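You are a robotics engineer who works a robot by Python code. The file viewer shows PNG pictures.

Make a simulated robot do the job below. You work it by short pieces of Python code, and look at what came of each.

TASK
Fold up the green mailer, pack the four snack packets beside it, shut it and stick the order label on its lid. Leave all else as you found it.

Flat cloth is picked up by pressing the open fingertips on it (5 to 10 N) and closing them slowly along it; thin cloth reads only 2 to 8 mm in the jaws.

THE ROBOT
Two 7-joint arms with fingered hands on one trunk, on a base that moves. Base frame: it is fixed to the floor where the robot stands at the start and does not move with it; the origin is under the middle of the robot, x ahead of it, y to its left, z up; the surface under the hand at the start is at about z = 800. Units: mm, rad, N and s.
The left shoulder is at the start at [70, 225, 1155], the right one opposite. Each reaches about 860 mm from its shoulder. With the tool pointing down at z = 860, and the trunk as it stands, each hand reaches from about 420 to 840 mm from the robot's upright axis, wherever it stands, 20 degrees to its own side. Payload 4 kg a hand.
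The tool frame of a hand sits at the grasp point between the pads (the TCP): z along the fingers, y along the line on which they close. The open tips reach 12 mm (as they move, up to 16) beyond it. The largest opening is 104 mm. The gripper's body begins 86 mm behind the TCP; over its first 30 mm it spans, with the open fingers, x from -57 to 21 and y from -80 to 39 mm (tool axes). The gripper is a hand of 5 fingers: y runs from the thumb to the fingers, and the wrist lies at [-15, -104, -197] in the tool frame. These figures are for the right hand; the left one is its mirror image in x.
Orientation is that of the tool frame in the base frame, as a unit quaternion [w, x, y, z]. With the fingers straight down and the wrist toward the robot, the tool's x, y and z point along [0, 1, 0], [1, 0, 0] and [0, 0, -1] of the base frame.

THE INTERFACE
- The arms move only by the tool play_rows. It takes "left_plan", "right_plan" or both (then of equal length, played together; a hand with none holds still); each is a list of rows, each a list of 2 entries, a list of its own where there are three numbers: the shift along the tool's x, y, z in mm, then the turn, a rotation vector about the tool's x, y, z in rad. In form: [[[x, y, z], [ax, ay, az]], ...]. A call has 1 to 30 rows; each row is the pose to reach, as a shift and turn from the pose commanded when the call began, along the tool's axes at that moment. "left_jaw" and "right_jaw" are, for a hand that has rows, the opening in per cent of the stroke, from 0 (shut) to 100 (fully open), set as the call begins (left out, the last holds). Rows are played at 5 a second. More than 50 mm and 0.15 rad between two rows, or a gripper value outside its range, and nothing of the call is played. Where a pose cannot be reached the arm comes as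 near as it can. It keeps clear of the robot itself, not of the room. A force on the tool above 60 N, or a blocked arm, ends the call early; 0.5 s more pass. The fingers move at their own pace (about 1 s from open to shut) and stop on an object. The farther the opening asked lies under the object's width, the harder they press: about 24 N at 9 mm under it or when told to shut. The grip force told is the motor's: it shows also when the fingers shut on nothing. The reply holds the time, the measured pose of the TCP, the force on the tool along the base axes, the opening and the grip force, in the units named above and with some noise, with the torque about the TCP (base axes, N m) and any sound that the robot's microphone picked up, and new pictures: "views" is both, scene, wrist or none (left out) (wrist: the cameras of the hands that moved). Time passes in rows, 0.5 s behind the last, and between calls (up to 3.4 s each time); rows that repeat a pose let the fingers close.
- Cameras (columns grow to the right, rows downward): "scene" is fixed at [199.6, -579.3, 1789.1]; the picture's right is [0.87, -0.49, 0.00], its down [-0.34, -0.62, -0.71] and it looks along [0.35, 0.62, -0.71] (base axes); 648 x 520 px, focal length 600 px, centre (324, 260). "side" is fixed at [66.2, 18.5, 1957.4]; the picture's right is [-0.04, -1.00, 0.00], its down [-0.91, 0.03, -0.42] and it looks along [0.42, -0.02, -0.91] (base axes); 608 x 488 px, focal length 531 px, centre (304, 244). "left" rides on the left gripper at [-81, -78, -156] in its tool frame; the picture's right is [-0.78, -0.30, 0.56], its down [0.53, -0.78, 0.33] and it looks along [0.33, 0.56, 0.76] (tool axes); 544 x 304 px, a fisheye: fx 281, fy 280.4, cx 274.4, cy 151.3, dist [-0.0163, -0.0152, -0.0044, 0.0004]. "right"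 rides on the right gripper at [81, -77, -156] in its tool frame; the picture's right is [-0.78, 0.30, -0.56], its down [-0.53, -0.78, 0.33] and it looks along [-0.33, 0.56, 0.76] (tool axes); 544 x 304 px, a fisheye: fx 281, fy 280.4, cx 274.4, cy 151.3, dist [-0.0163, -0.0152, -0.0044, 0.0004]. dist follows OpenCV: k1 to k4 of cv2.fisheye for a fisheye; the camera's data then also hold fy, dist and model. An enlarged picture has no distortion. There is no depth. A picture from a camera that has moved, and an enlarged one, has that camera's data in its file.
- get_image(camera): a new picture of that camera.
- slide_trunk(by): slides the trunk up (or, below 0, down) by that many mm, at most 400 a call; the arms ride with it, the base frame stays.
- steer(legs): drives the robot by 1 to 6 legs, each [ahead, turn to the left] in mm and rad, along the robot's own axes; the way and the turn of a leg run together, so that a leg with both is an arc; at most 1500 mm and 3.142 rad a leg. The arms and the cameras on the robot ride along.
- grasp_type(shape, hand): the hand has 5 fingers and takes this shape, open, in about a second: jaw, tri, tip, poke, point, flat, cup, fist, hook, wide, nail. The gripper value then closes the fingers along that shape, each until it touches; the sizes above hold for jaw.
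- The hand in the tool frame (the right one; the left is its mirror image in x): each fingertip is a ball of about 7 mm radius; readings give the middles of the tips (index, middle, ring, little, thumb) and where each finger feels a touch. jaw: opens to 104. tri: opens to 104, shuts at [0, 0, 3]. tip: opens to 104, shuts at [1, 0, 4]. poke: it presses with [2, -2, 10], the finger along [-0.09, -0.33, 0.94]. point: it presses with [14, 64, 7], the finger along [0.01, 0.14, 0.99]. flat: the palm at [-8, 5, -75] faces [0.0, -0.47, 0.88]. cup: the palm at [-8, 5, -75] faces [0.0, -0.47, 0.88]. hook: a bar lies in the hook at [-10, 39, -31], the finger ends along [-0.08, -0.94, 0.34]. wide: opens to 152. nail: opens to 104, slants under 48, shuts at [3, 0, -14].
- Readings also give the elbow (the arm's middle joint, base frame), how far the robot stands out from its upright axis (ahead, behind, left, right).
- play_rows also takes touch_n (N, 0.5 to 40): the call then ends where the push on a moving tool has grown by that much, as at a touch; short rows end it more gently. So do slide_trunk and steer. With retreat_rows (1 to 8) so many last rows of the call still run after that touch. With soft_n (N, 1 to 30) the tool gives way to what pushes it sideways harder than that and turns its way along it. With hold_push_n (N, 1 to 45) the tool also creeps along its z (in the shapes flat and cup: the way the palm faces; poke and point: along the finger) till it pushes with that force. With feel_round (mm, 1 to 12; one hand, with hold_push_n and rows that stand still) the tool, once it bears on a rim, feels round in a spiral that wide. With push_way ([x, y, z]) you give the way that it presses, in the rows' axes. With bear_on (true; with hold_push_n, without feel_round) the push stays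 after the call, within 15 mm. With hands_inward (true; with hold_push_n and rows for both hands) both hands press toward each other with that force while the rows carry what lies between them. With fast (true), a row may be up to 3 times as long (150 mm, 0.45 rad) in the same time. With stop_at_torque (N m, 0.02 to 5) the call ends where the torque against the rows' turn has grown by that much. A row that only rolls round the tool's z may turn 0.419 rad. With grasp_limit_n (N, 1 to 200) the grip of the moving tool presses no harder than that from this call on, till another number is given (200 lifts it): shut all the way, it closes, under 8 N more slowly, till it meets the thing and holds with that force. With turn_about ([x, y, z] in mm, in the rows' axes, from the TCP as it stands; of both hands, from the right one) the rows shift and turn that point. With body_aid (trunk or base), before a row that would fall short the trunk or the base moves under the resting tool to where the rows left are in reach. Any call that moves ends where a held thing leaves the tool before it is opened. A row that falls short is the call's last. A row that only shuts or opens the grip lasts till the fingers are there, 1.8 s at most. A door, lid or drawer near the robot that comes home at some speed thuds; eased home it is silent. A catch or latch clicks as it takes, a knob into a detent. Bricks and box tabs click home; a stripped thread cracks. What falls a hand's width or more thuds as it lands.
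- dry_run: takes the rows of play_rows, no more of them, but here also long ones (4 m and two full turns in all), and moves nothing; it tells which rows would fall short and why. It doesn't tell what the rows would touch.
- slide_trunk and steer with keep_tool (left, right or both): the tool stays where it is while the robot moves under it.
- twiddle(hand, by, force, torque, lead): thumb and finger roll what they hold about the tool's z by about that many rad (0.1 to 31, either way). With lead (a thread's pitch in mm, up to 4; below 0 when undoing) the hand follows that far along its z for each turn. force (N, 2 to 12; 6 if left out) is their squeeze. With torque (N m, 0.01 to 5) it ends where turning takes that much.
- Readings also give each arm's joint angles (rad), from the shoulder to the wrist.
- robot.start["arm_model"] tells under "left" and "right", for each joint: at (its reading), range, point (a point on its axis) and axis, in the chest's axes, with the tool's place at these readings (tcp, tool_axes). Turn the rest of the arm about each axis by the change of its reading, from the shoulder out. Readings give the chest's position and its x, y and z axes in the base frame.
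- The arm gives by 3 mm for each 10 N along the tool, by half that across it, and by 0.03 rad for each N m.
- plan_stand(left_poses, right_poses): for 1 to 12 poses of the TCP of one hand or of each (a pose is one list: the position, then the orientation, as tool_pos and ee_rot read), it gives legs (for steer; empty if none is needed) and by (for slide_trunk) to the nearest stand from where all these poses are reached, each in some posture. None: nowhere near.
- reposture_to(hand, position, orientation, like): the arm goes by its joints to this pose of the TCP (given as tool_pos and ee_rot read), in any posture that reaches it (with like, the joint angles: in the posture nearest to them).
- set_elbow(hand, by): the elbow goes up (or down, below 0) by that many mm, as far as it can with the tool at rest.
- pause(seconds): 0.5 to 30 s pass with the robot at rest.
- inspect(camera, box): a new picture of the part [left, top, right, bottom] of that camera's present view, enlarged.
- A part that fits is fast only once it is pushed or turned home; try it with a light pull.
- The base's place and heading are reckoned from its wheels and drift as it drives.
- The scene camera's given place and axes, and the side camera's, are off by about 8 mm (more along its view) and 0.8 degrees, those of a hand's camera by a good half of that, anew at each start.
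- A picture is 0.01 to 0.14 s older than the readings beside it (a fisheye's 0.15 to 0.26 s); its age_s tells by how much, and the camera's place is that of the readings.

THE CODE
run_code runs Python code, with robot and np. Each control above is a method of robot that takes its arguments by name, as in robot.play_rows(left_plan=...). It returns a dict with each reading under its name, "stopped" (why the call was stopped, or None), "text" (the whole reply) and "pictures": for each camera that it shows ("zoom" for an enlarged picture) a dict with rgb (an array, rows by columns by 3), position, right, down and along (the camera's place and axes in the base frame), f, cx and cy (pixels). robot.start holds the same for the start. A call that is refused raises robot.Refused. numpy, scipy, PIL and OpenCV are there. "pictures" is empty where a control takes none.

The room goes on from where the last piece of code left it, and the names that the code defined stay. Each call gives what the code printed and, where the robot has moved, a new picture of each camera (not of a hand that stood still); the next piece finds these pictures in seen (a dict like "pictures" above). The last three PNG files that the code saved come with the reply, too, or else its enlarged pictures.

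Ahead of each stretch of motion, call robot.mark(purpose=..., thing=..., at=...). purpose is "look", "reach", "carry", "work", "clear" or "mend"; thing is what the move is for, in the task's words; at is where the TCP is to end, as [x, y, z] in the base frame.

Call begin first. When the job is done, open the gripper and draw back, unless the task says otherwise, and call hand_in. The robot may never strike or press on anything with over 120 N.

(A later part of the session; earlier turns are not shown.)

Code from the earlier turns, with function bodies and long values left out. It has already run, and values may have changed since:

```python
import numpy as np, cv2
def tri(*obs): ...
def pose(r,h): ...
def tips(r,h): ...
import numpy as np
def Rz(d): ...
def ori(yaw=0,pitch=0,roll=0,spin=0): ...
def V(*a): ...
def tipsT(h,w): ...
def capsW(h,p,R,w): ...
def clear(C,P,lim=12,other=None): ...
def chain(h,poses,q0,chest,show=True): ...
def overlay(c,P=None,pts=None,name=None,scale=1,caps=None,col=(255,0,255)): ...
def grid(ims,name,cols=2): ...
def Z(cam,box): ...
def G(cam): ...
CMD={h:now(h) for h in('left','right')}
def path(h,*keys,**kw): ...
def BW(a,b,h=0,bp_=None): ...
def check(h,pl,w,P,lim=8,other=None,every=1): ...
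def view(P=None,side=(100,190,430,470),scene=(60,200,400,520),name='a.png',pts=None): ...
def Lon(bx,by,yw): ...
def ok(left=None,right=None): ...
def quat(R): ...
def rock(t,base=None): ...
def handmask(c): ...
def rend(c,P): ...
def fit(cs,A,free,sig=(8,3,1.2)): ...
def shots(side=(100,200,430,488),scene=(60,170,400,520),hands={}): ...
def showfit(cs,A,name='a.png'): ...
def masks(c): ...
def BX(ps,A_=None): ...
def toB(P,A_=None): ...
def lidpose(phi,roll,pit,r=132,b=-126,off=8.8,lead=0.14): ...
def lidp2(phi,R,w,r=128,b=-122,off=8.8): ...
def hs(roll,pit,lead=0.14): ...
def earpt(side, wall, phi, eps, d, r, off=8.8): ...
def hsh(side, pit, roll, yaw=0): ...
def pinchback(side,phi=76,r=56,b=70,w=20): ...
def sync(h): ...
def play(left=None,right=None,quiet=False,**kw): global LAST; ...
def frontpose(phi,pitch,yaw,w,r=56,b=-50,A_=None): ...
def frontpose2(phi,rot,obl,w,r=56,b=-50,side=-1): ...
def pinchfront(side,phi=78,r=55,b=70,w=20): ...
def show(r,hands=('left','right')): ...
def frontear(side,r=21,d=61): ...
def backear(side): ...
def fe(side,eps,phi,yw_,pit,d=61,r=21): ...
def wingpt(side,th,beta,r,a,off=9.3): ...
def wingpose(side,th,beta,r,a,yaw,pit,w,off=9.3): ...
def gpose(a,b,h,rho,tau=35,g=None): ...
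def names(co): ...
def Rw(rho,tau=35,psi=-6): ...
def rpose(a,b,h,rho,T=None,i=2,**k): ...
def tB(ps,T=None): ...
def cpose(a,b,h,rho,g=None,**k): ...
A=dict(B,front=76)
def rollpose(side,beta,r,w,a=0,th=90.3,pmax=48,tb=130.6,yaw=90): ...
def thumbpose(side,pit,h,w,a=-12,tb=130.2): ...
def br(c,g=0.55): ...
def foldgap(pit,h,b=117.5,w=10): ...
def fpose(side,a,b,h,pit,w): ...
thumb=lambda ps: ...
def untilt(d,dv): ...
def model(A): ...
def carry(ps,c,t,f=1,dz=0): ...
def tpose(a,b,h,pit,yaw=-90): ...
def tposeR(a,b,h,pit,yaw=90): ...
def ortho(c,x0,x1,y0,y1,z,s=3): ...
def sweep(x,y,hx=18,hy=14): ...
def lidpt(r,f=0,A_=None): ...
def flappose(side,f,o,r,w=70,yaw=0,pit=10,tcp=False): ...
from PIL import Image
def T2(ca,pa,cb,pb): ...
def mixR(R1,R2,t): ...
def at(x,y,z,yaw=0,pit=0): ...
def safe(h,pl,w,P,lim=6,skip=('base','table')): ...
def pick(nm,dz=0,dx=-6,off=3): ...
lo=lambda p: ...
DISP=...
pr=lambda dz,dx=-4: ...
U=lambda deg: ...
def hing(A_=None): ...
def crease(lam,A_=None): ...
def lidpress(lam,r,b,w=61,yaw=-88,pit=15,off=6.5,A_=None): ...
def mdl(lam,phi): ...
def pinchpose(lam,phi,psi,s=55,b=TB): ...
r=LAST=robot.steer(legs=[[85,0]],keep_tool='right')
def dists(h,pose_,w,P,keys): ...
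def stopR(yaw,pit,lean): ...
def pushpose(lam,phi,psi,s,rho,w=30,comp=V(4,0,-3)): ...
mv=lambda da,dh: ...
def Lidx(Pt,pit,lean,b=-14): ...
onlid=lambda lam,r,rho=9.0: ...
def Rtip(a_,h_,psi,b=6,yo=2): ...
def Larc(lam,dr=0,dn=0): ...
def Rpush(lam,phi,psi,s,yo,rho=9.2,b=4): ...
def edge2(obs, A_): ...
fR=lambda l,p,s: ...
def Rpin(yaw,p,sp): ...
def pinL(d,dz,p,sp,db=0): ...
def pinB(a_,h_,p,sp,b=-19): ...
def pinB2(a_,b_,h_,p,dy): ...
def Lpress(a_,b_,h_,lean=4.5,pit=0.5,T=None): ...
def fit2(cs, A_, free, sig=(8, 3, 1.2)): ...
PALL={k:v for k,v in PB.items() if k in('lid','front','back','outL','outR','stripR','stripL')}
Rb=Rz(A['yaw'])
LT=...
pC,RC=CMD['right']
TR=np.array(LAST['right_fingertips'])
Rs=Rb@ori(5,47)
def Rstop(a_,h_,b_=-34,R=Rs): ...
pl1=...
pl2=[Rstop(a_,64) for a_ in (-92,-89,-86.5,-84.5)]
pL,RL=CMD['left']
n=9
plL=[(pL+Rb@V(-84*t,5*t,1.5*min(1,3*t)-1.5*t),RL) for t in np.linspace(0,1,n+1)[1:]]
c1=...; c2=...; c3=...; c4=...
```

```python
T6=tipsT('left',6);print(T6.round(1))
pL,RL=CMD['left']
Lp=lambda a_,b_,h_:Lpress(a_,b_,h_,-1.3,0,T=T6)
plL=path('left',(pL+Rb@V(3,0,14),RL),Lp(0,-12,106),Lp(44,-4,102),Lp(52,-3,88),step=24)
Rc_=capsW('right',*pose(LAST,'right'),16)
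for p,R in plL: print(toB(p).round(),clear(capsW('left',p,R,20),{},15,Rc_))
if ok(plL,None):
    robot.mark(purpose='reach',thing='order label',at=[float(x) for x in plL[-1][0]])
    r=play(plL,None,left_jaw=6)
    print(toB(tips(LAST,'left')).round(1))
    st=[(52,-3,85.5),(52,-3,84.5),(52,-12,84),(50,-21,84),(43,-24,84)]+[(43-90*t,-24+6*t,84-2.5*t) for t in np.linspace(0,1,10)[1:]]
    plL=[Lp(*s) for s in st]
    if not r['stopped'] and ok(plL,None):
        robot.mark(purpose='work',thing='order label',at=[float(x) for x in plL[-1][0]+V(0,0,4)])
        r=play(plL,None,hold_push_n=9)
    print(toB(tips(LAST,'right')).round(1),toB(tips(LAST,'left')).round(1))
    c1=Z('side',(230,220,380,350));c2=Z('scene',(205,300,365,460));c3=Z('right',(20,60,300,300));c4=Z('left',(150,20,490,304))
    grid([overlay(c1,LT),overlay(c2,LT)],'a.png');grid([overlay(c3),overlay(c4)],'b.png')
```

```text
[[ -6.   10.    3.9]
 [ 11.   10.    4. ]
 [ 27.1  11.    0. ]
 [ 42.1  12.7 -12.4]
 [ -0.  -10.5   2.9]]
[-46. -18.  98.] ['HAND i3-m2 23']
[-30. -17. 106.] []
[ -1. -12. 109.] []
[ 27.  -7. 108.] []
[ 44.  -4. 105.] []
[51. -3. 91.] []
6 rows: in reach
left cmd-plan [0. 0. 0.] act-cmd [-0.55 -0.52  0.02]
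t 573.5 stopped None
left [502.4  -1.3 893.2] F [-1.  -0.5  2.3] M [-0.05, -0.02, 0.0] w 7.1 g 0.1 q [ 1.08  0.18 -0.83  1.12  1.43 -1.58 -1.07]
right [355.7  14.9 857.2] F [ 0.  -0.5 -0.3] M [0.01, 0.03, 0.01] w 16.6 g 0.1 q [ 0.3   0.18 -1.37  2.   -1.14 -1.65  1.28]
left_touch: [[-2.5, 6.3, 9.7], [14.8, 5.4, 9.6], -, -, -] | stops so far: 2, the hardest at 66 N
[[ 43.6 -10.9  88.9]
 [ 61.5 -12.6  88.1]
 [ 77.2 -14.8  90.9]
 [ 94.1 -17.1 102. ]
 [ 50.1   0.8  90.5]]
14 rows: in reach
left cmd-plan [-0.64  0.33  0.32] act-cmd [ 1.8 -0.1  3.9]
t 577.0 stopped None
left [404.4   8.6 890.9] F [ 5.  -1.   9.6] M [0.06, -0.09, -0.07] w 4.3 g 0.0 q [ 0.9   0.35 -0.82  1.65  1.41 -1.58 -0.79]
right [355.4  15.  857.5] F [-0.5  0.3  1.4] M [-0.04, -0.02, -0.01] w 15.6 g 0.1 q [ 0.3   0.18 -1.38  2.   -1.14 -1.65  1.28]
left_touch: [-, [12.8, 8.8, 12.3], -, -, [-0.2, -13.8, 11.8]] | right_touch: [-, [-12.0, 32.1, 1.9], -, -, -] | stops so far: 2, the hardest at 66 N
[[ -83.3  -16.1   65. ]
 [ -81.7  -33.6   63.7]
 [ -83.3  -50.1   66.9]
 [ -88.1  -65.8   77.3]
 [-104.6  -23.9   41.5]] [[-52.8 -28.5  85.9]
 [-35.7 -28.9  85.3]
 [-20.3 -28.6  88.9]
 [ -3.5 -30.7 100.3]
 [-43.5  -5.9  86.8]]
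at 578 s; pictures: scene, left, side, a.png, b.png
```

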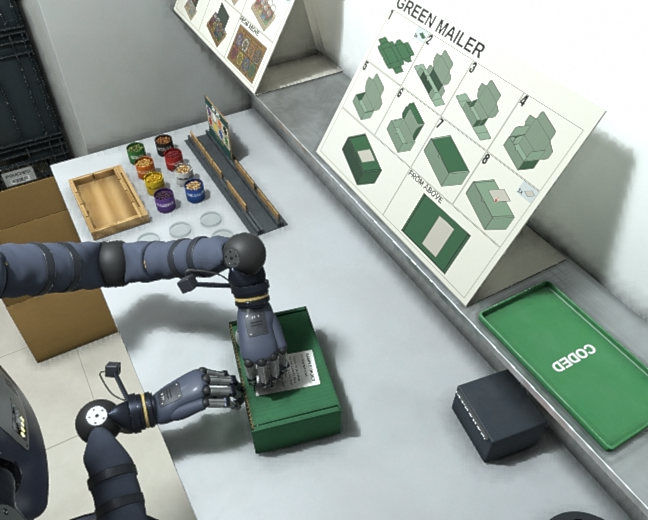

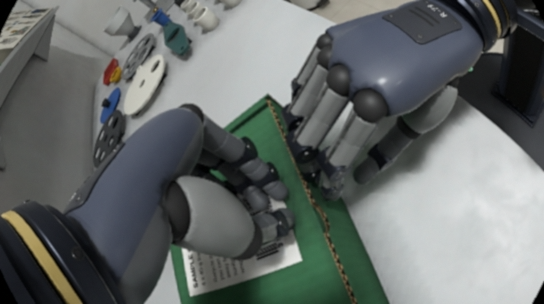

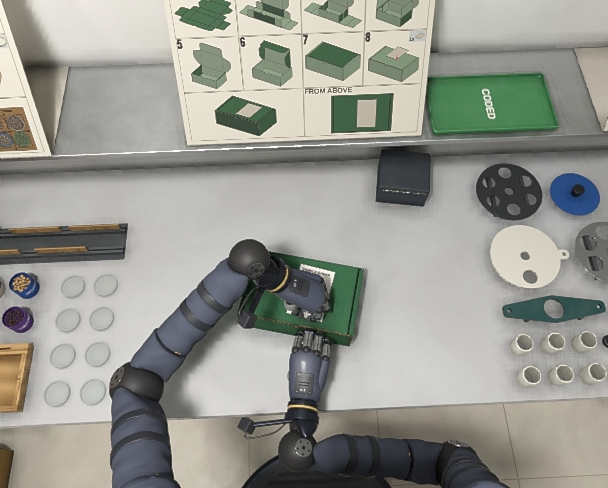

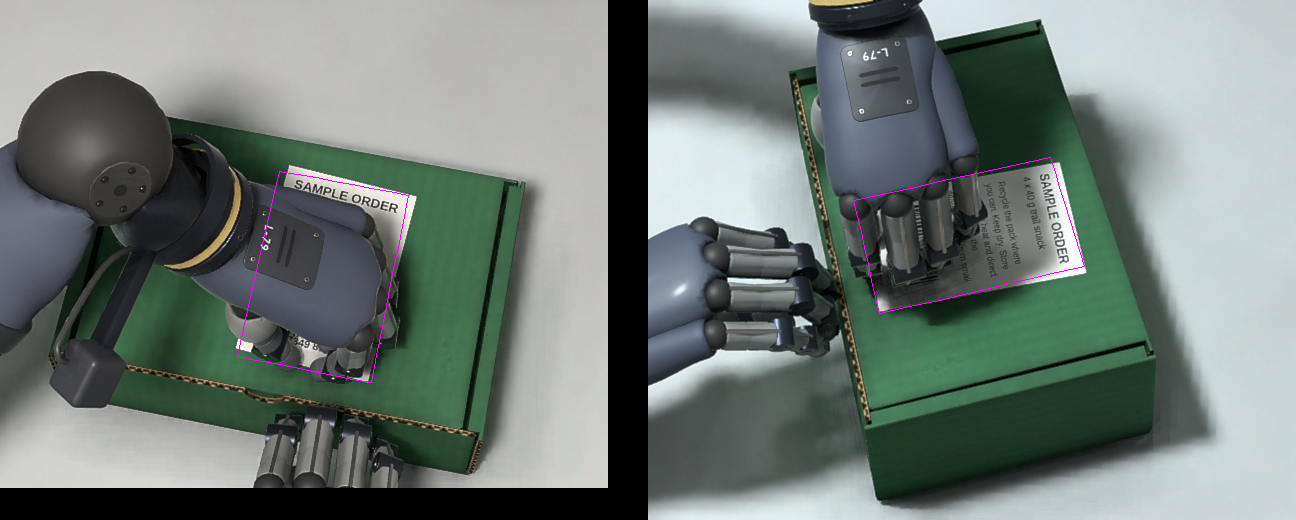

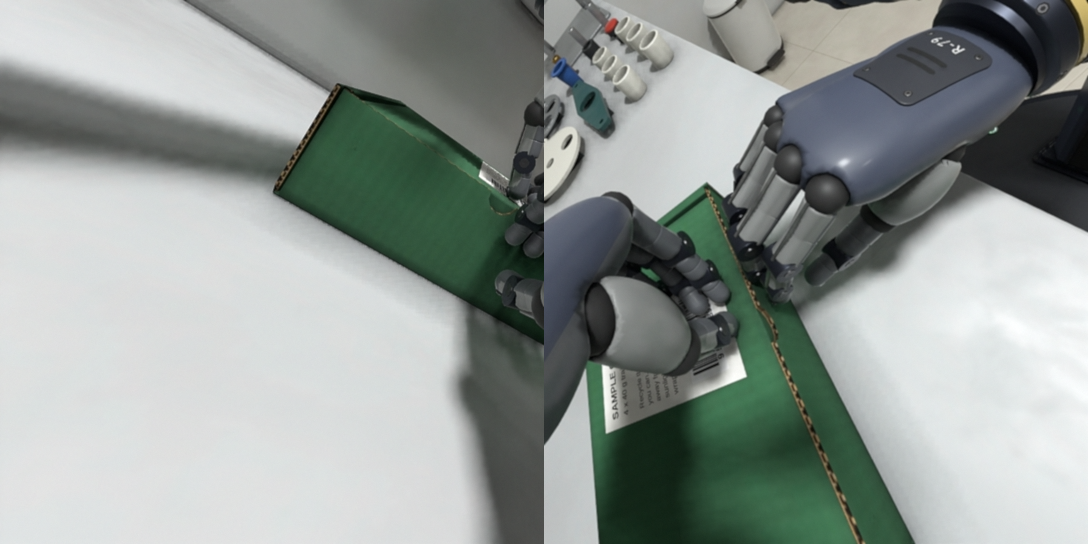

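```python
sync('left');sync('right');pL,RL=CMD['left'];pR,RR=CMD['right']
plL=path('left',(pL+V(0,2,18),RL),(pL+V(5,45,55),RL),(pL+V(20,150,85),RL),step=32)
plR=path('right',(pR+Rb@V(-12,0,3),RR),(pR+Rb@V(-20,-15,25),RR),(pR+Rb@V(-20,-55,50),RR),step=16)
A5=dict(A);A5.update(x=A['x']+3.5,y=A['y']-0.5,front=90.5,back=90.5,lid=90.5);PB=model(A5);PALL={k:v for k,v in PB.items() if k in('lid','front','back','outL','outR','stripR','stripL')}
print(len(plL),len(plR));check('right',plR,16,PALL,lim=8);check('left',plL,6,PALL,lim=8)
if ok(plL,plR):
    robot.mark(purpose='clear',thing='green mailer',at=[float(x) for x in plL[-1][0]])
    r=play(plL,plR)
    c1=Z('side',(230,235,380,355));c2=Z('scene',(205,295,365,460));c3=Z('right',(20,90,280,304));c4=Z('left',(230,0,500,220))
    grid([overlay(c1),overlay(c2)],'a.png');grid([overlay(c3),overlay(c4)],'b.png')
```

```text
7 7
7 rows: right hand would fall short: row 6, 7 (row 6: the arm would meet the robot's body; short by 5.0 mm and 0.0 rad; the last pose is in reach with the trunk moved by 50.0 mm; with body_aid the robot looks for a place from which the rows are in reach)
left
at 578 s; pictures: scene, side
```

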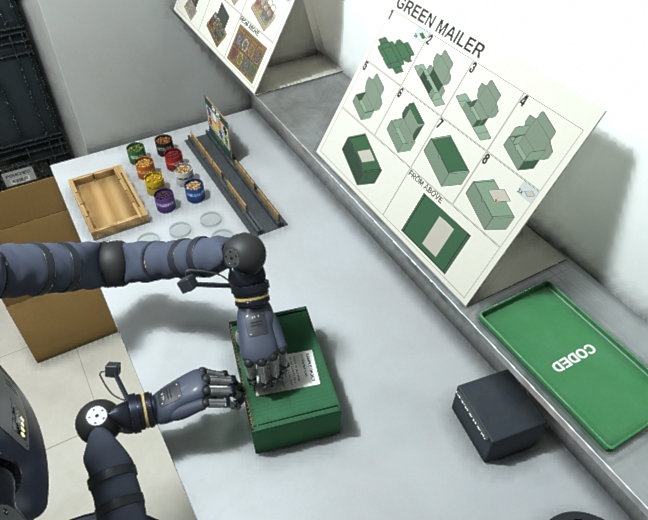

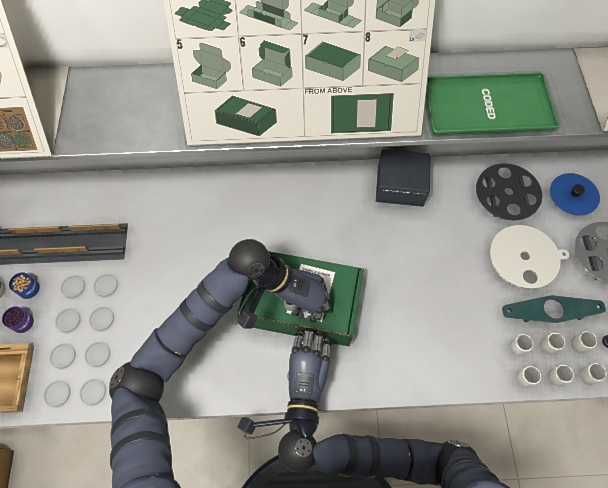

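```python
plR=path('right',(pR+Rb@V(-11,0,3),Rz(2)@RR),(pR+Rb@V(-15,-15,27),Rz(9)@RR),(pR+Rb@V(-8,-60,62),Rz(18)@RR),step=17)
print(len(plL),len(plR));check('right',plR,16,PALL,lim=8)
if ok(plL,plR) and safe('right',plR[1:],16,PALL,lim=5):
    robot.mark(purpose='clear',thing='green mailer',at=[float(x) for x in plL[-1][0]])
    r=play(plL,plR)
    c1=Z('side',(230,235,380,355));c2=Z('scene',(205,295,365,460));c3=Z('right',(20,90,280,304));c4=Z('left',(230,0,500,220))
    grid([overlay(c1),overlay(c2)],'a.png');grid([overlay(c3),overlay(c4)],'b.png')
```

```text
7 7
7 rows: in reach
left cmd-plan [0. 0. 0.] act-cmd [0.1  0.05 0.2 ]
right cmd-plan [0. 0. 0.] act-cmd [-0.36 -1.26 -1.05]
t 580.1 stopped None
left [422.6 158.8 972.2] F [-0.3 -0.3  0.2] M [-0.01, -0.01, 0.02] w 6.7 g 0.1 q [ 1.01  0.65 -0.67  1.65  1.71 -1.76 -0.92]
right [331.6 -43.8 917.6] F [ 0.2 -0.9 -0.4] M [-0.02, 0.01, 0.02] w 16.2 g 0.0 q [ 0.38  0.57 -1.38  2.46 -0.91 -1.46  1.21]
stops so far: 2, the hardest at 66 N
at 580 s; pictures: scene, right, left, side, a.png, b.png
```

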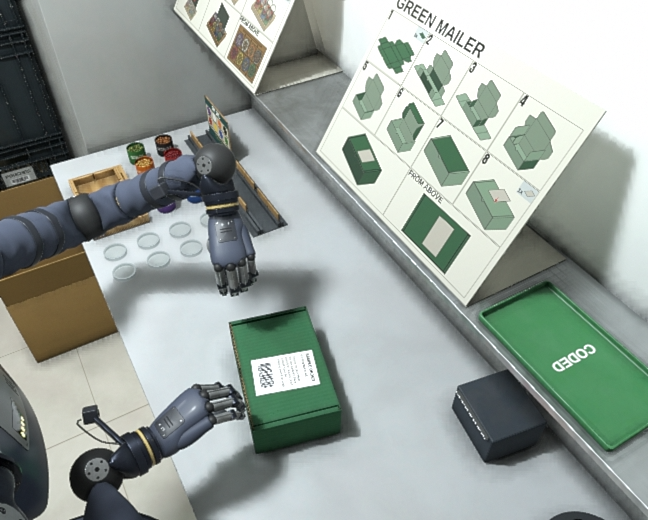

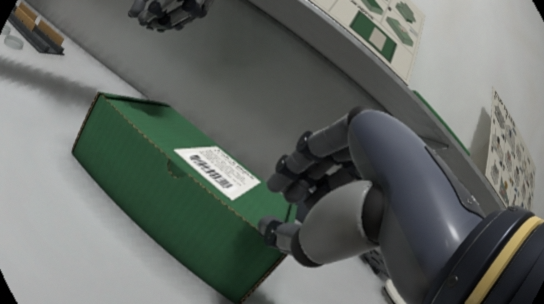

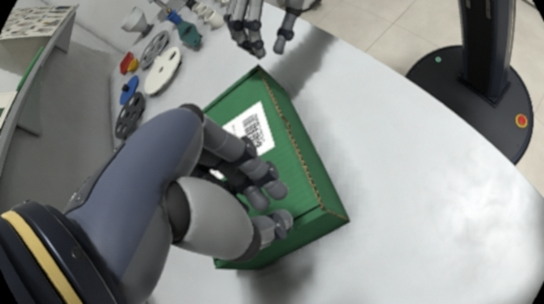

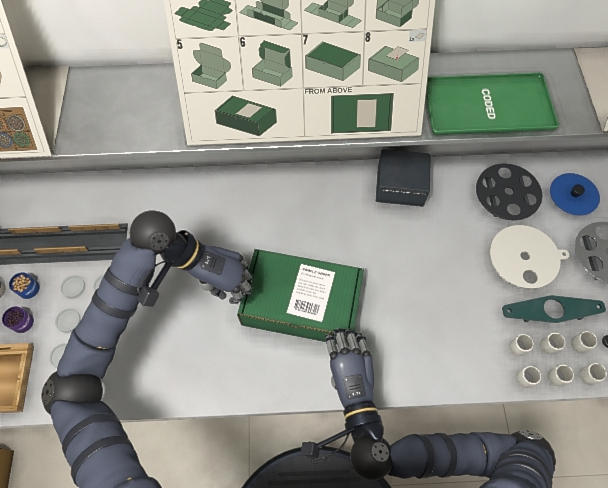

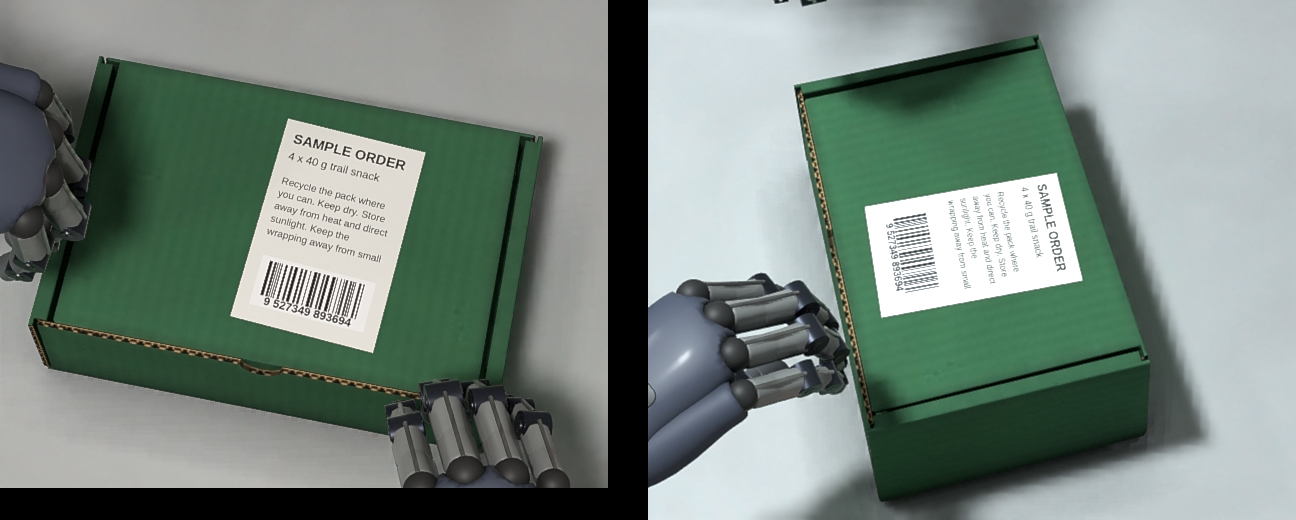

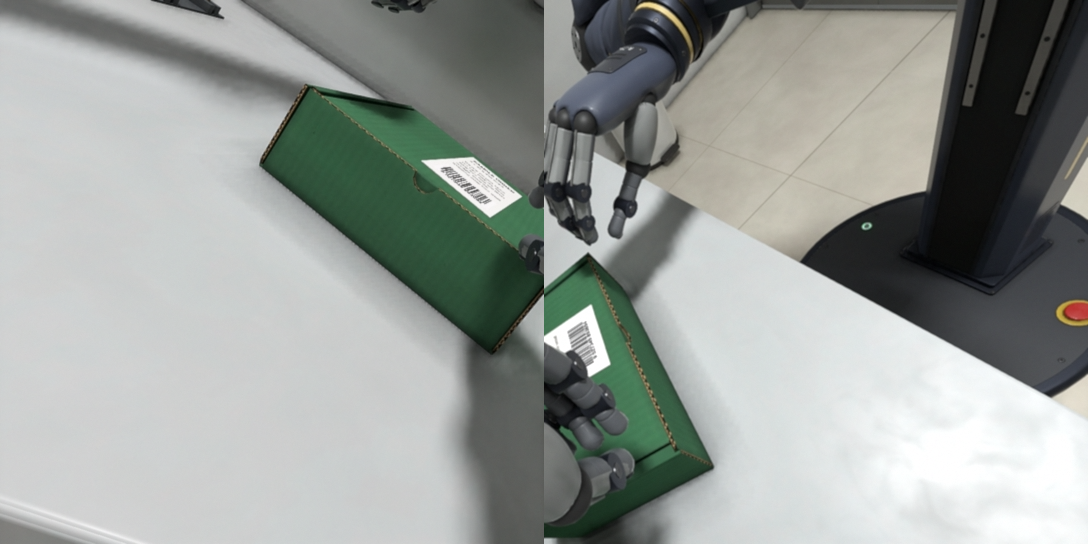

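```python
z1=Z('right',(165,125,275,215));z2=Z('right',(75,75,195,175))
grid([overlay(z1),overlay(z2)],'a.png')
s0=robot.start['pictures']
n1=G('side');n2=G('scene')
grid([Image.fromarray(s0['side']['rgb']),Image.fromarray(n1['rgb'])],'b.png')
grid([Image.fromarray(s0['scene']['rgb']),Image.fromarray(n2['rgb'])],'c.png')
for n,o in [('labFL',[(c1,(288,119)),(c2,(1057-648,173))]),('labFR',[(c1,(426,152)),(c2,(1083-648,280))]),('labNR',[(c1,(373,353)),(c2,(882-648,318))]),('labNL',[(c1,(230,317)),(c2,(864-648,206))]),('lidBL',[(c1,(120,64)),(c2,(1037-648,49))]),('lidBR',[(c1,(520,136)),(c2,(1141-648,346))]),('lidFL',[(c1,(53,320)),(c2,(805-648,98))])]:
    x=tri(*o);print(n,toB(x[0],A5).round(1),x[1].round(1))
```

```text
labFL [61.7 13.7 80.9] [0. 0.]
labFR [ 57.1 -62.4  82.2] [0.1 0.1]
labNR [-56.4 -55.3  79.4] [0. 0.]
labNL [-52.4  20.6  80.4] [0.1 0.1]
lidBL [ 74.3 109.5  81.1] [0.8 0.8]
lidBR [  77.1 -110.1   80. ] [0.1 0.1]
lidFL [-72.3 109.8  79.3] [0.2 0.2]
at 580 s; pictures: a.png, b.png, c.png
```

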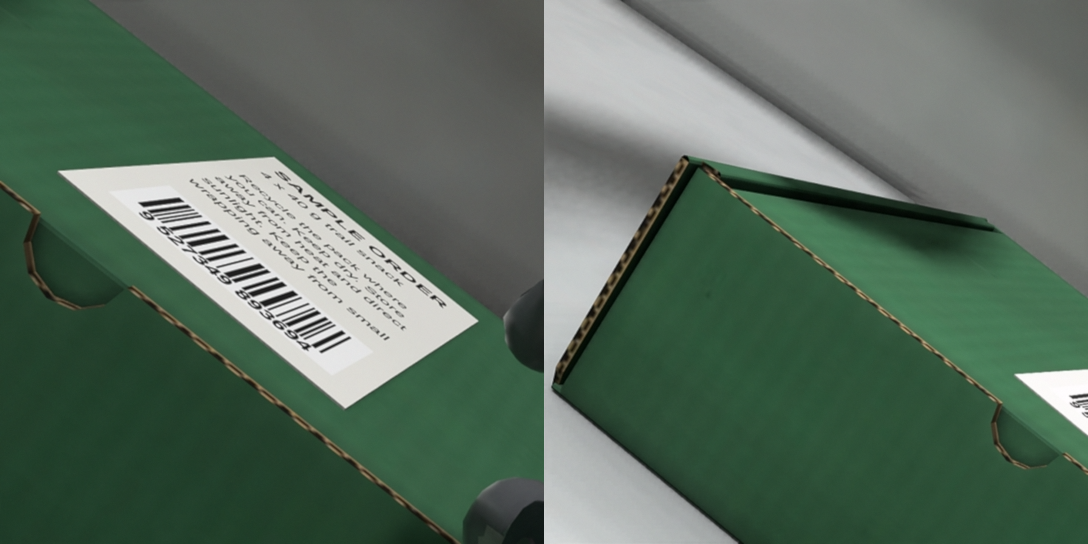

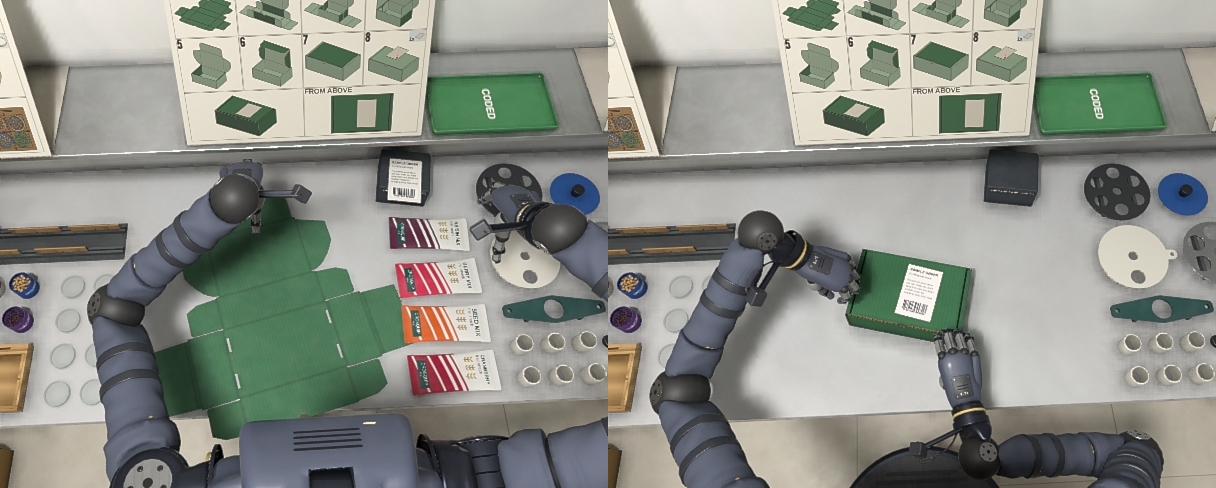

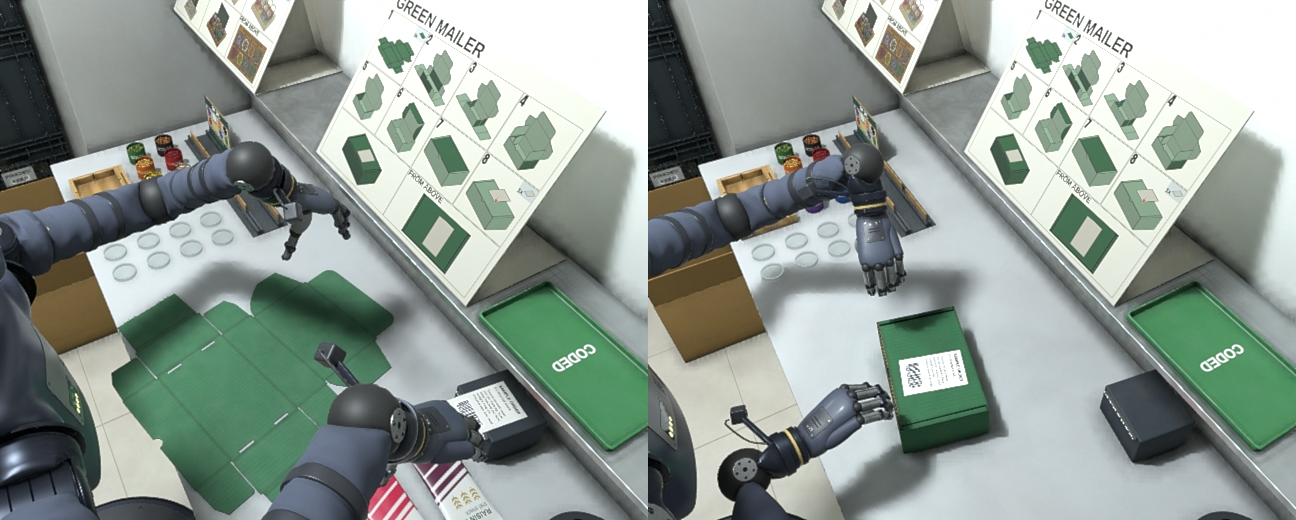

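```python
z1=Z('right',(222,165,272,205));z2=Z('right',(168,135,228,175));z3=Z('scene',(245,360,330,410));z4=Z('side',(280,258,345,322))
grid([overlay(z1),overlay(z2)],'a.png');grid([overlay(z3),overlay(z4)],'b.png')
print(toB(z1['position'],A5))
```

```text
[-293.66  -71.86  169.  ]
at 580 s; pictures: a.png, b.png
```

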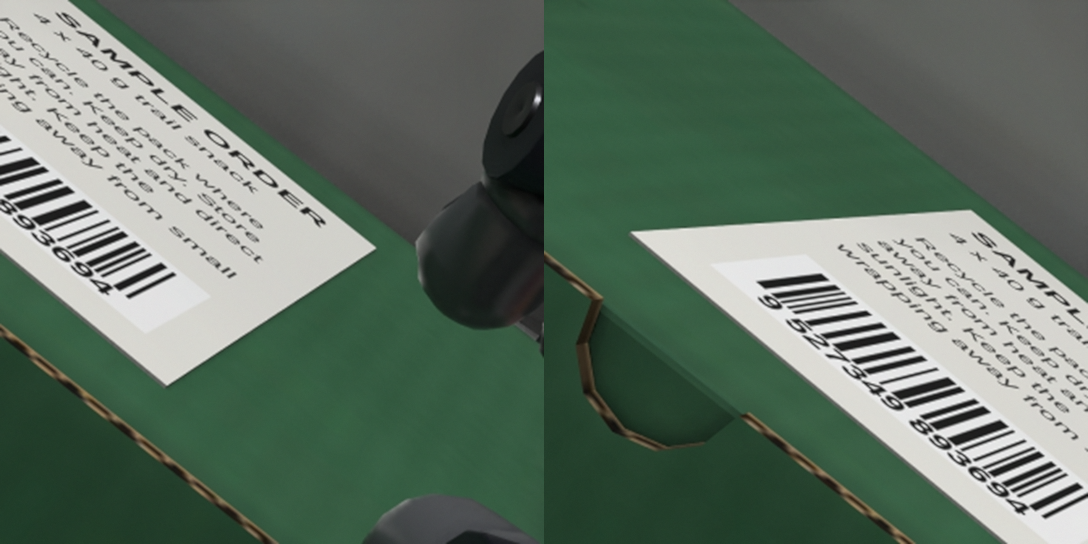

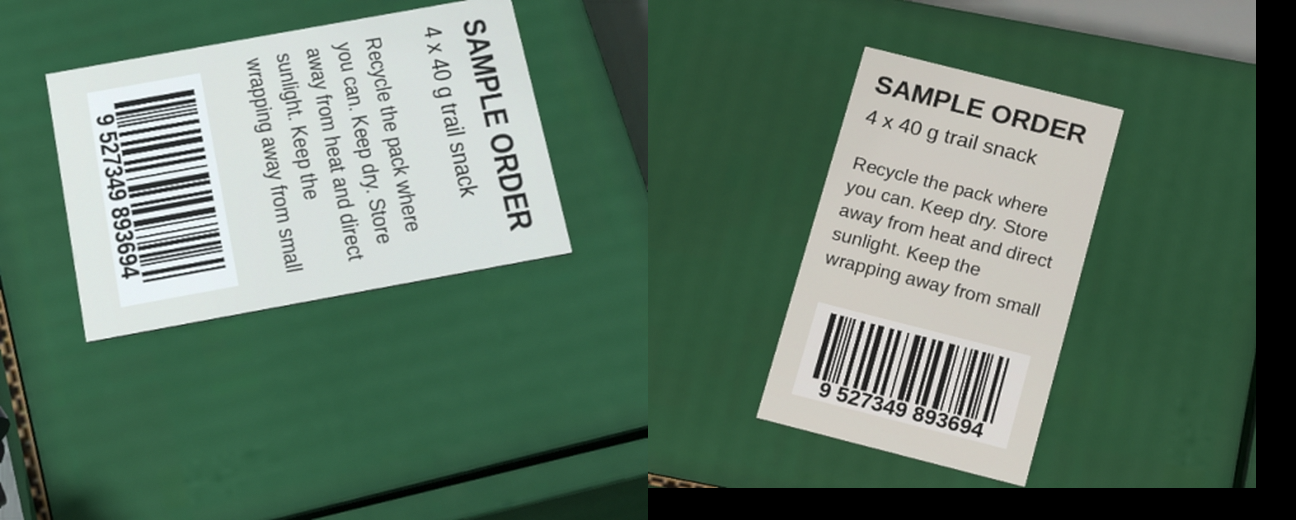

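```python
pL,RL=CMD['left'];pR,RR=CMD['right']
eR=(V(375,-230,1000),ori(14,35));eL=(pL+V(-5,95,50),RL)
plR=path('right',(pR+V(8,-60,40),mixR(RR,eR[1],0.3)),eR,step=40);plL=path('left',eL,n=len(plR))
check('right',plR,104,{**PALL,**DISP},lim=15);check('left',plL,104,PALL,lim=15)
chain('right',[('end',eR)],np.array(LAST['right_joint angles']),V(*LAST['chest position']))
if ok(plL,plR):
    robot.mark(purpose='clear',thing='green mailer',at=[float(x) for x in plR[-1][0]])
    r=play(plL,plR,left_jaw=100,right_jaw=100)
    c1=Z('side',(230,235,380,355));c2=Z('scene',(205,295,365,460))
    grid([overlay(c1),overlay(c2)],'a.png')
```

```text
end        err   60 0.12 margin j4 0.00 q [ 0.54  1.57 -0.83  2.51  0.04 -0.83  1.47] elb [  22. -556. 1151.] wr [ 212. -317. 1094.]
6 rows: right hand would fall short: row 1, 2, 3, 4, 5, 6 (row 1: joint 4 at its end (1 is at the shoulder); short by 7.0 mm and 0.0 rad; the last pose is in reach with the trunk moved by 100.0 mm; with body_aid the robot looks for a place from which the rows are in reach)
left
at 580 s; pictures: scene, side
```

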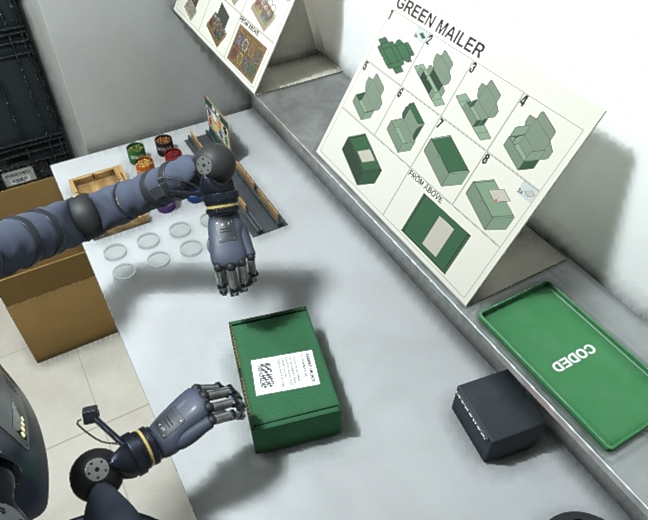

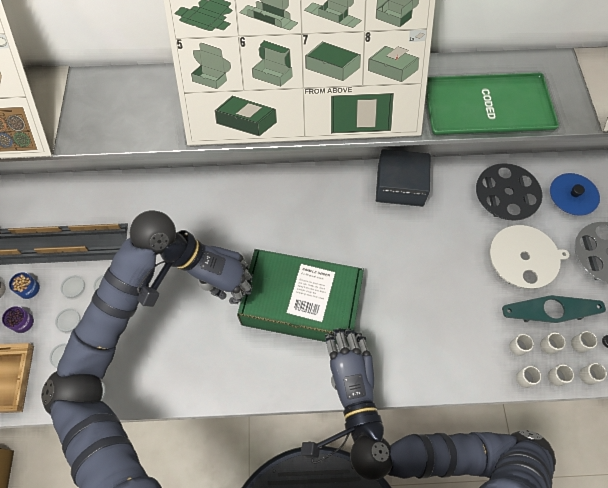

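```python
eR=(V(450,-265,1000),ori(5,22))
plR=path('right',(V(372,-95,952),mixR(RR,eR[1],0.25)),eR,step=40);plL=path('left',eL,n=len(plR))
ws=[min(104,16+25*(i+2)) for i in range(len(plR))]
check('right',plR,ws,{**PALL,**DISP},lim=15);check('left',plL,104,PALL,lim=15)
chain('right',[('end',eR)],np.array(LAST['right_joint angles']),V(*LAST['chest position']))
if ok(plL,plR) and safe('right',plR,ws,{**PALL,**DISP},lim=12):
    robot.mark(purpose='clear',thing='green mailer',at=[float(x) for x in plR[-1][0]])
    r=play(plL,plR,left_jaw=100,right_jaw=100)
    c1=Z('side',(230,235,380,355));c2=Z('scene',(205,295,365,460))
    grid([overlay(c1),overlay(c2)],'a.png')
```

```text
end        err    0 0.00 margin j4 0.17 q [ 0.86  1.28 -0.83  2.34  0.62 -1.11  1.03] elb [  94. -538. 1095.] wr [ 281. -295. 1144.]
8 rows: right hand would fall short: row 2, 3, 4, 5, 6, 7, 8 (row 2: joint 4 at its end (1 is at the shoulder); short by 19.0 mm and 0.035 rad; another posture of the arm reaches the last pose; with body_aid the robot looks for a place from which the rows are in reach)
left
at 580 s; pictures: scene, side
```

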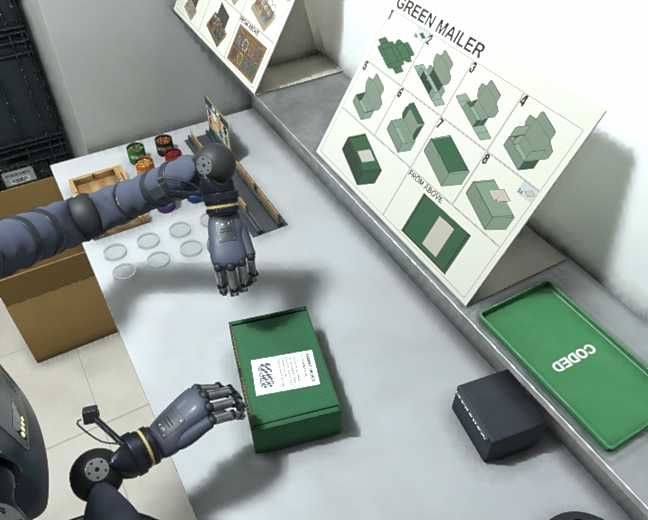

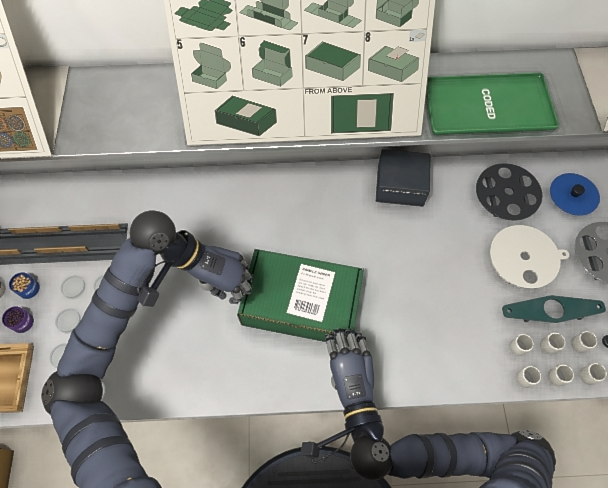

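```python
done=False
for k1,y1,e,y2,pt in [((385,-100,952),-2,(485,-270,985),-12,45),((395,-95,956),-5,(495,-265,985),-15,47),((400,-85,960),-6,(505,-260,985),-15,50)]:
    eR=(V(*e),ori(y2,pt))
    plR=path('right',(V(*k1),ori(y1,47)),eR,step=40);plL=path('left',eL,n=len(plR))
    ws=[min(104,16+25*(i+2)) for i in range(len(plR))]
    if ok(plL,plR) and safe('right',plR,ws,{**PALL,**DISP},lim=12) and safe('left',plL,104,PALL,lim=12):
        done=True;break
print(done,k1,e)
if done:
    robot.mark(purpose='clear',thing='green mailer',at=[float(x) for x in plR[-1][0]])
    r=play(plL,plR,left_jaw=100,right_jaw=100)
    c1=Z('side',(230,235,380,355));c2=Z('scene',(205,295,365,460))
    grid([overlay(c1),overlay(c2)],'a.png')
```

```text
8 rows: in reach
True (385, -100, 952) (485, -270, 985)
left cmd-plan [0. 0. 0.] act-cmd [-2.4   0.15  0.1 ]
right cmd-plan [0. 0. 0.] act-cmd [ 0.8 -0.1  0.4]
t 582.7 stopped None
left [ 415.1  253.9 1022.1] F [0.1 0.8 0.3] M [-0.01, 0.01, -0.01] w 95.8 g 0.0 q [ 1.16  0.89 -0.75  1.58  1.94 -1.81 -1.06]
right [ 485.8 -270.1  985.4] F [ 0.7 -0.4 -0.1] M [0.03, -0.02, -0.02] w 95.6 g 0.1 q [ 0.54  1.01 -0.81  2.33 -0.27 -1.31  1.34]
stops so far: 2, the hardest at 66 N
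at 583 s; pictures: scene, right, left, side, a.png
```

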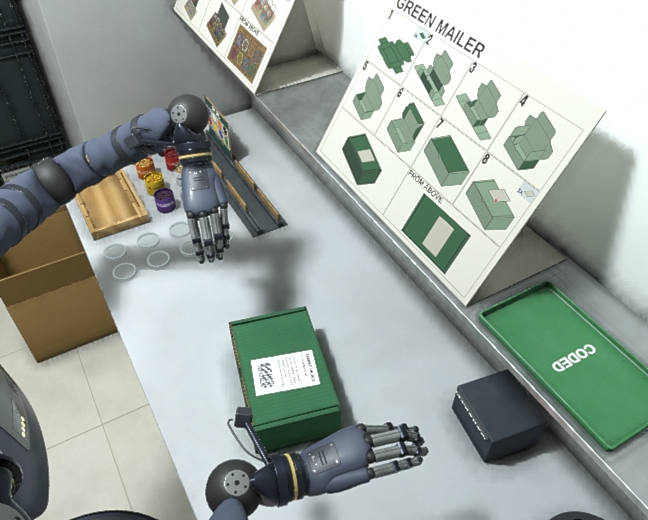

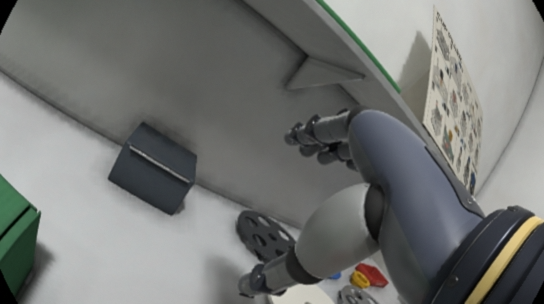

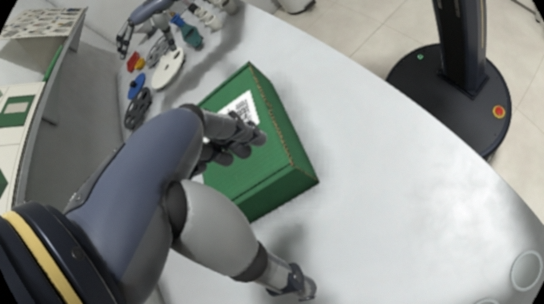

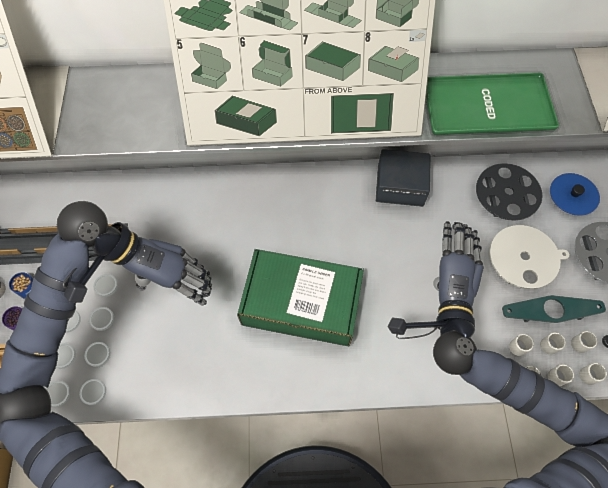

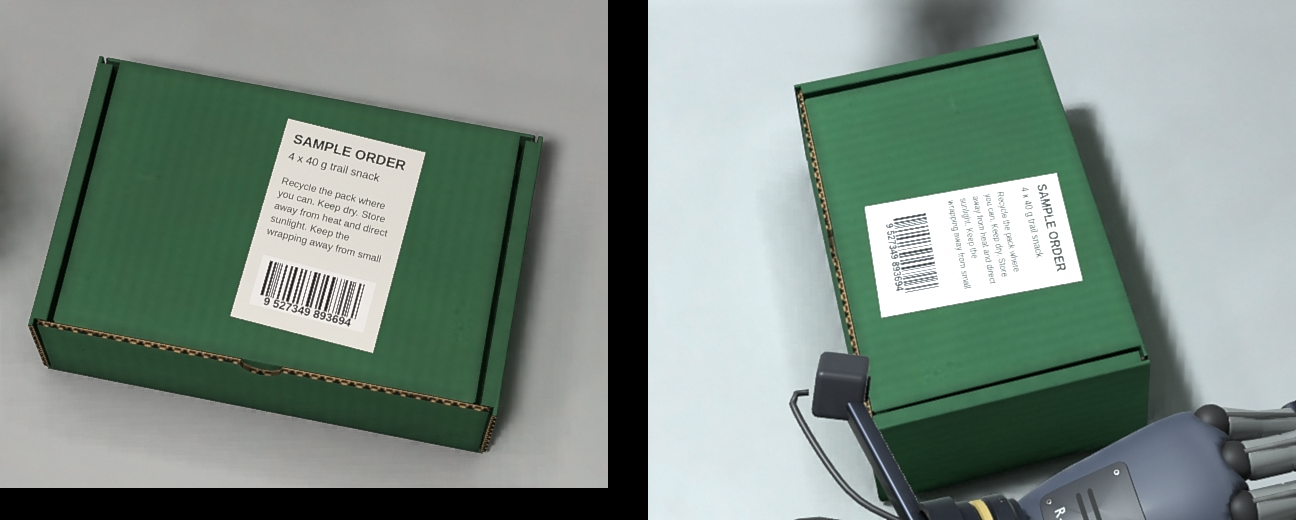

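```python
r=robot.pause(seconds=5)
d1=Z('side',(230,235,380,355));d2=Z('scene',(205,295,365,460))
for a_,b_ in((c1,d1),(c2,d2)):
    df=np.abs(cv2.GaussianBlur(a_['rgb'],(0,0),1.5).astype(int)-cv2.GaussianBlur(b_['rgb'],(0,0),1.5).astype(int)).max(-1)
    print(df.max(),(df>25).sum())
grid([overlay(d1),overlay(d2)],'a.png');print(r['left_width'],r['right_width'],r['text'].splitlines()[-1])
```

```text
2 0
15 0
95.8 95.6 stops so far: 2, the hardest at 66 N
at 590 s; pictures: scene, side, a.png
```

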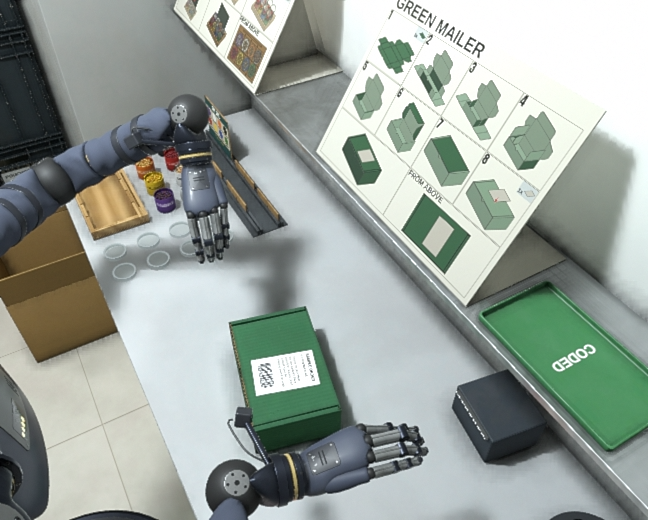

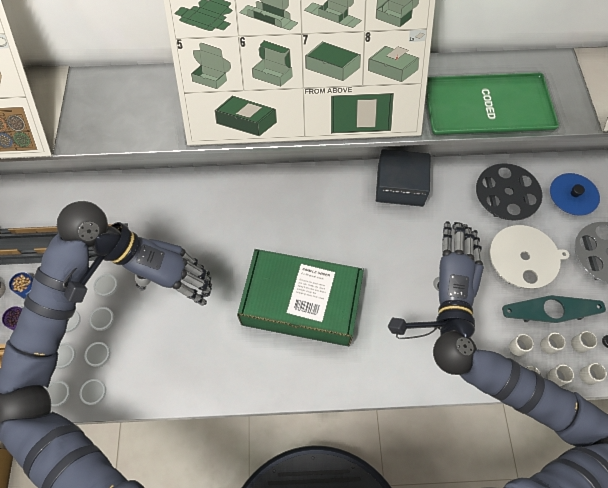

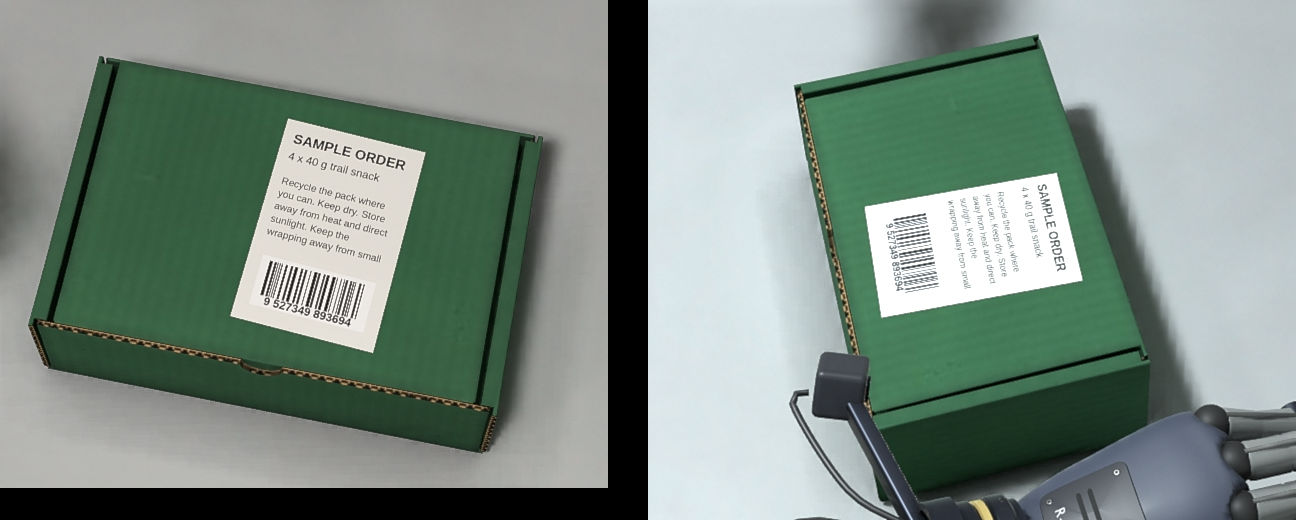

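Request:
hand_in()

```text
Handed in.
```

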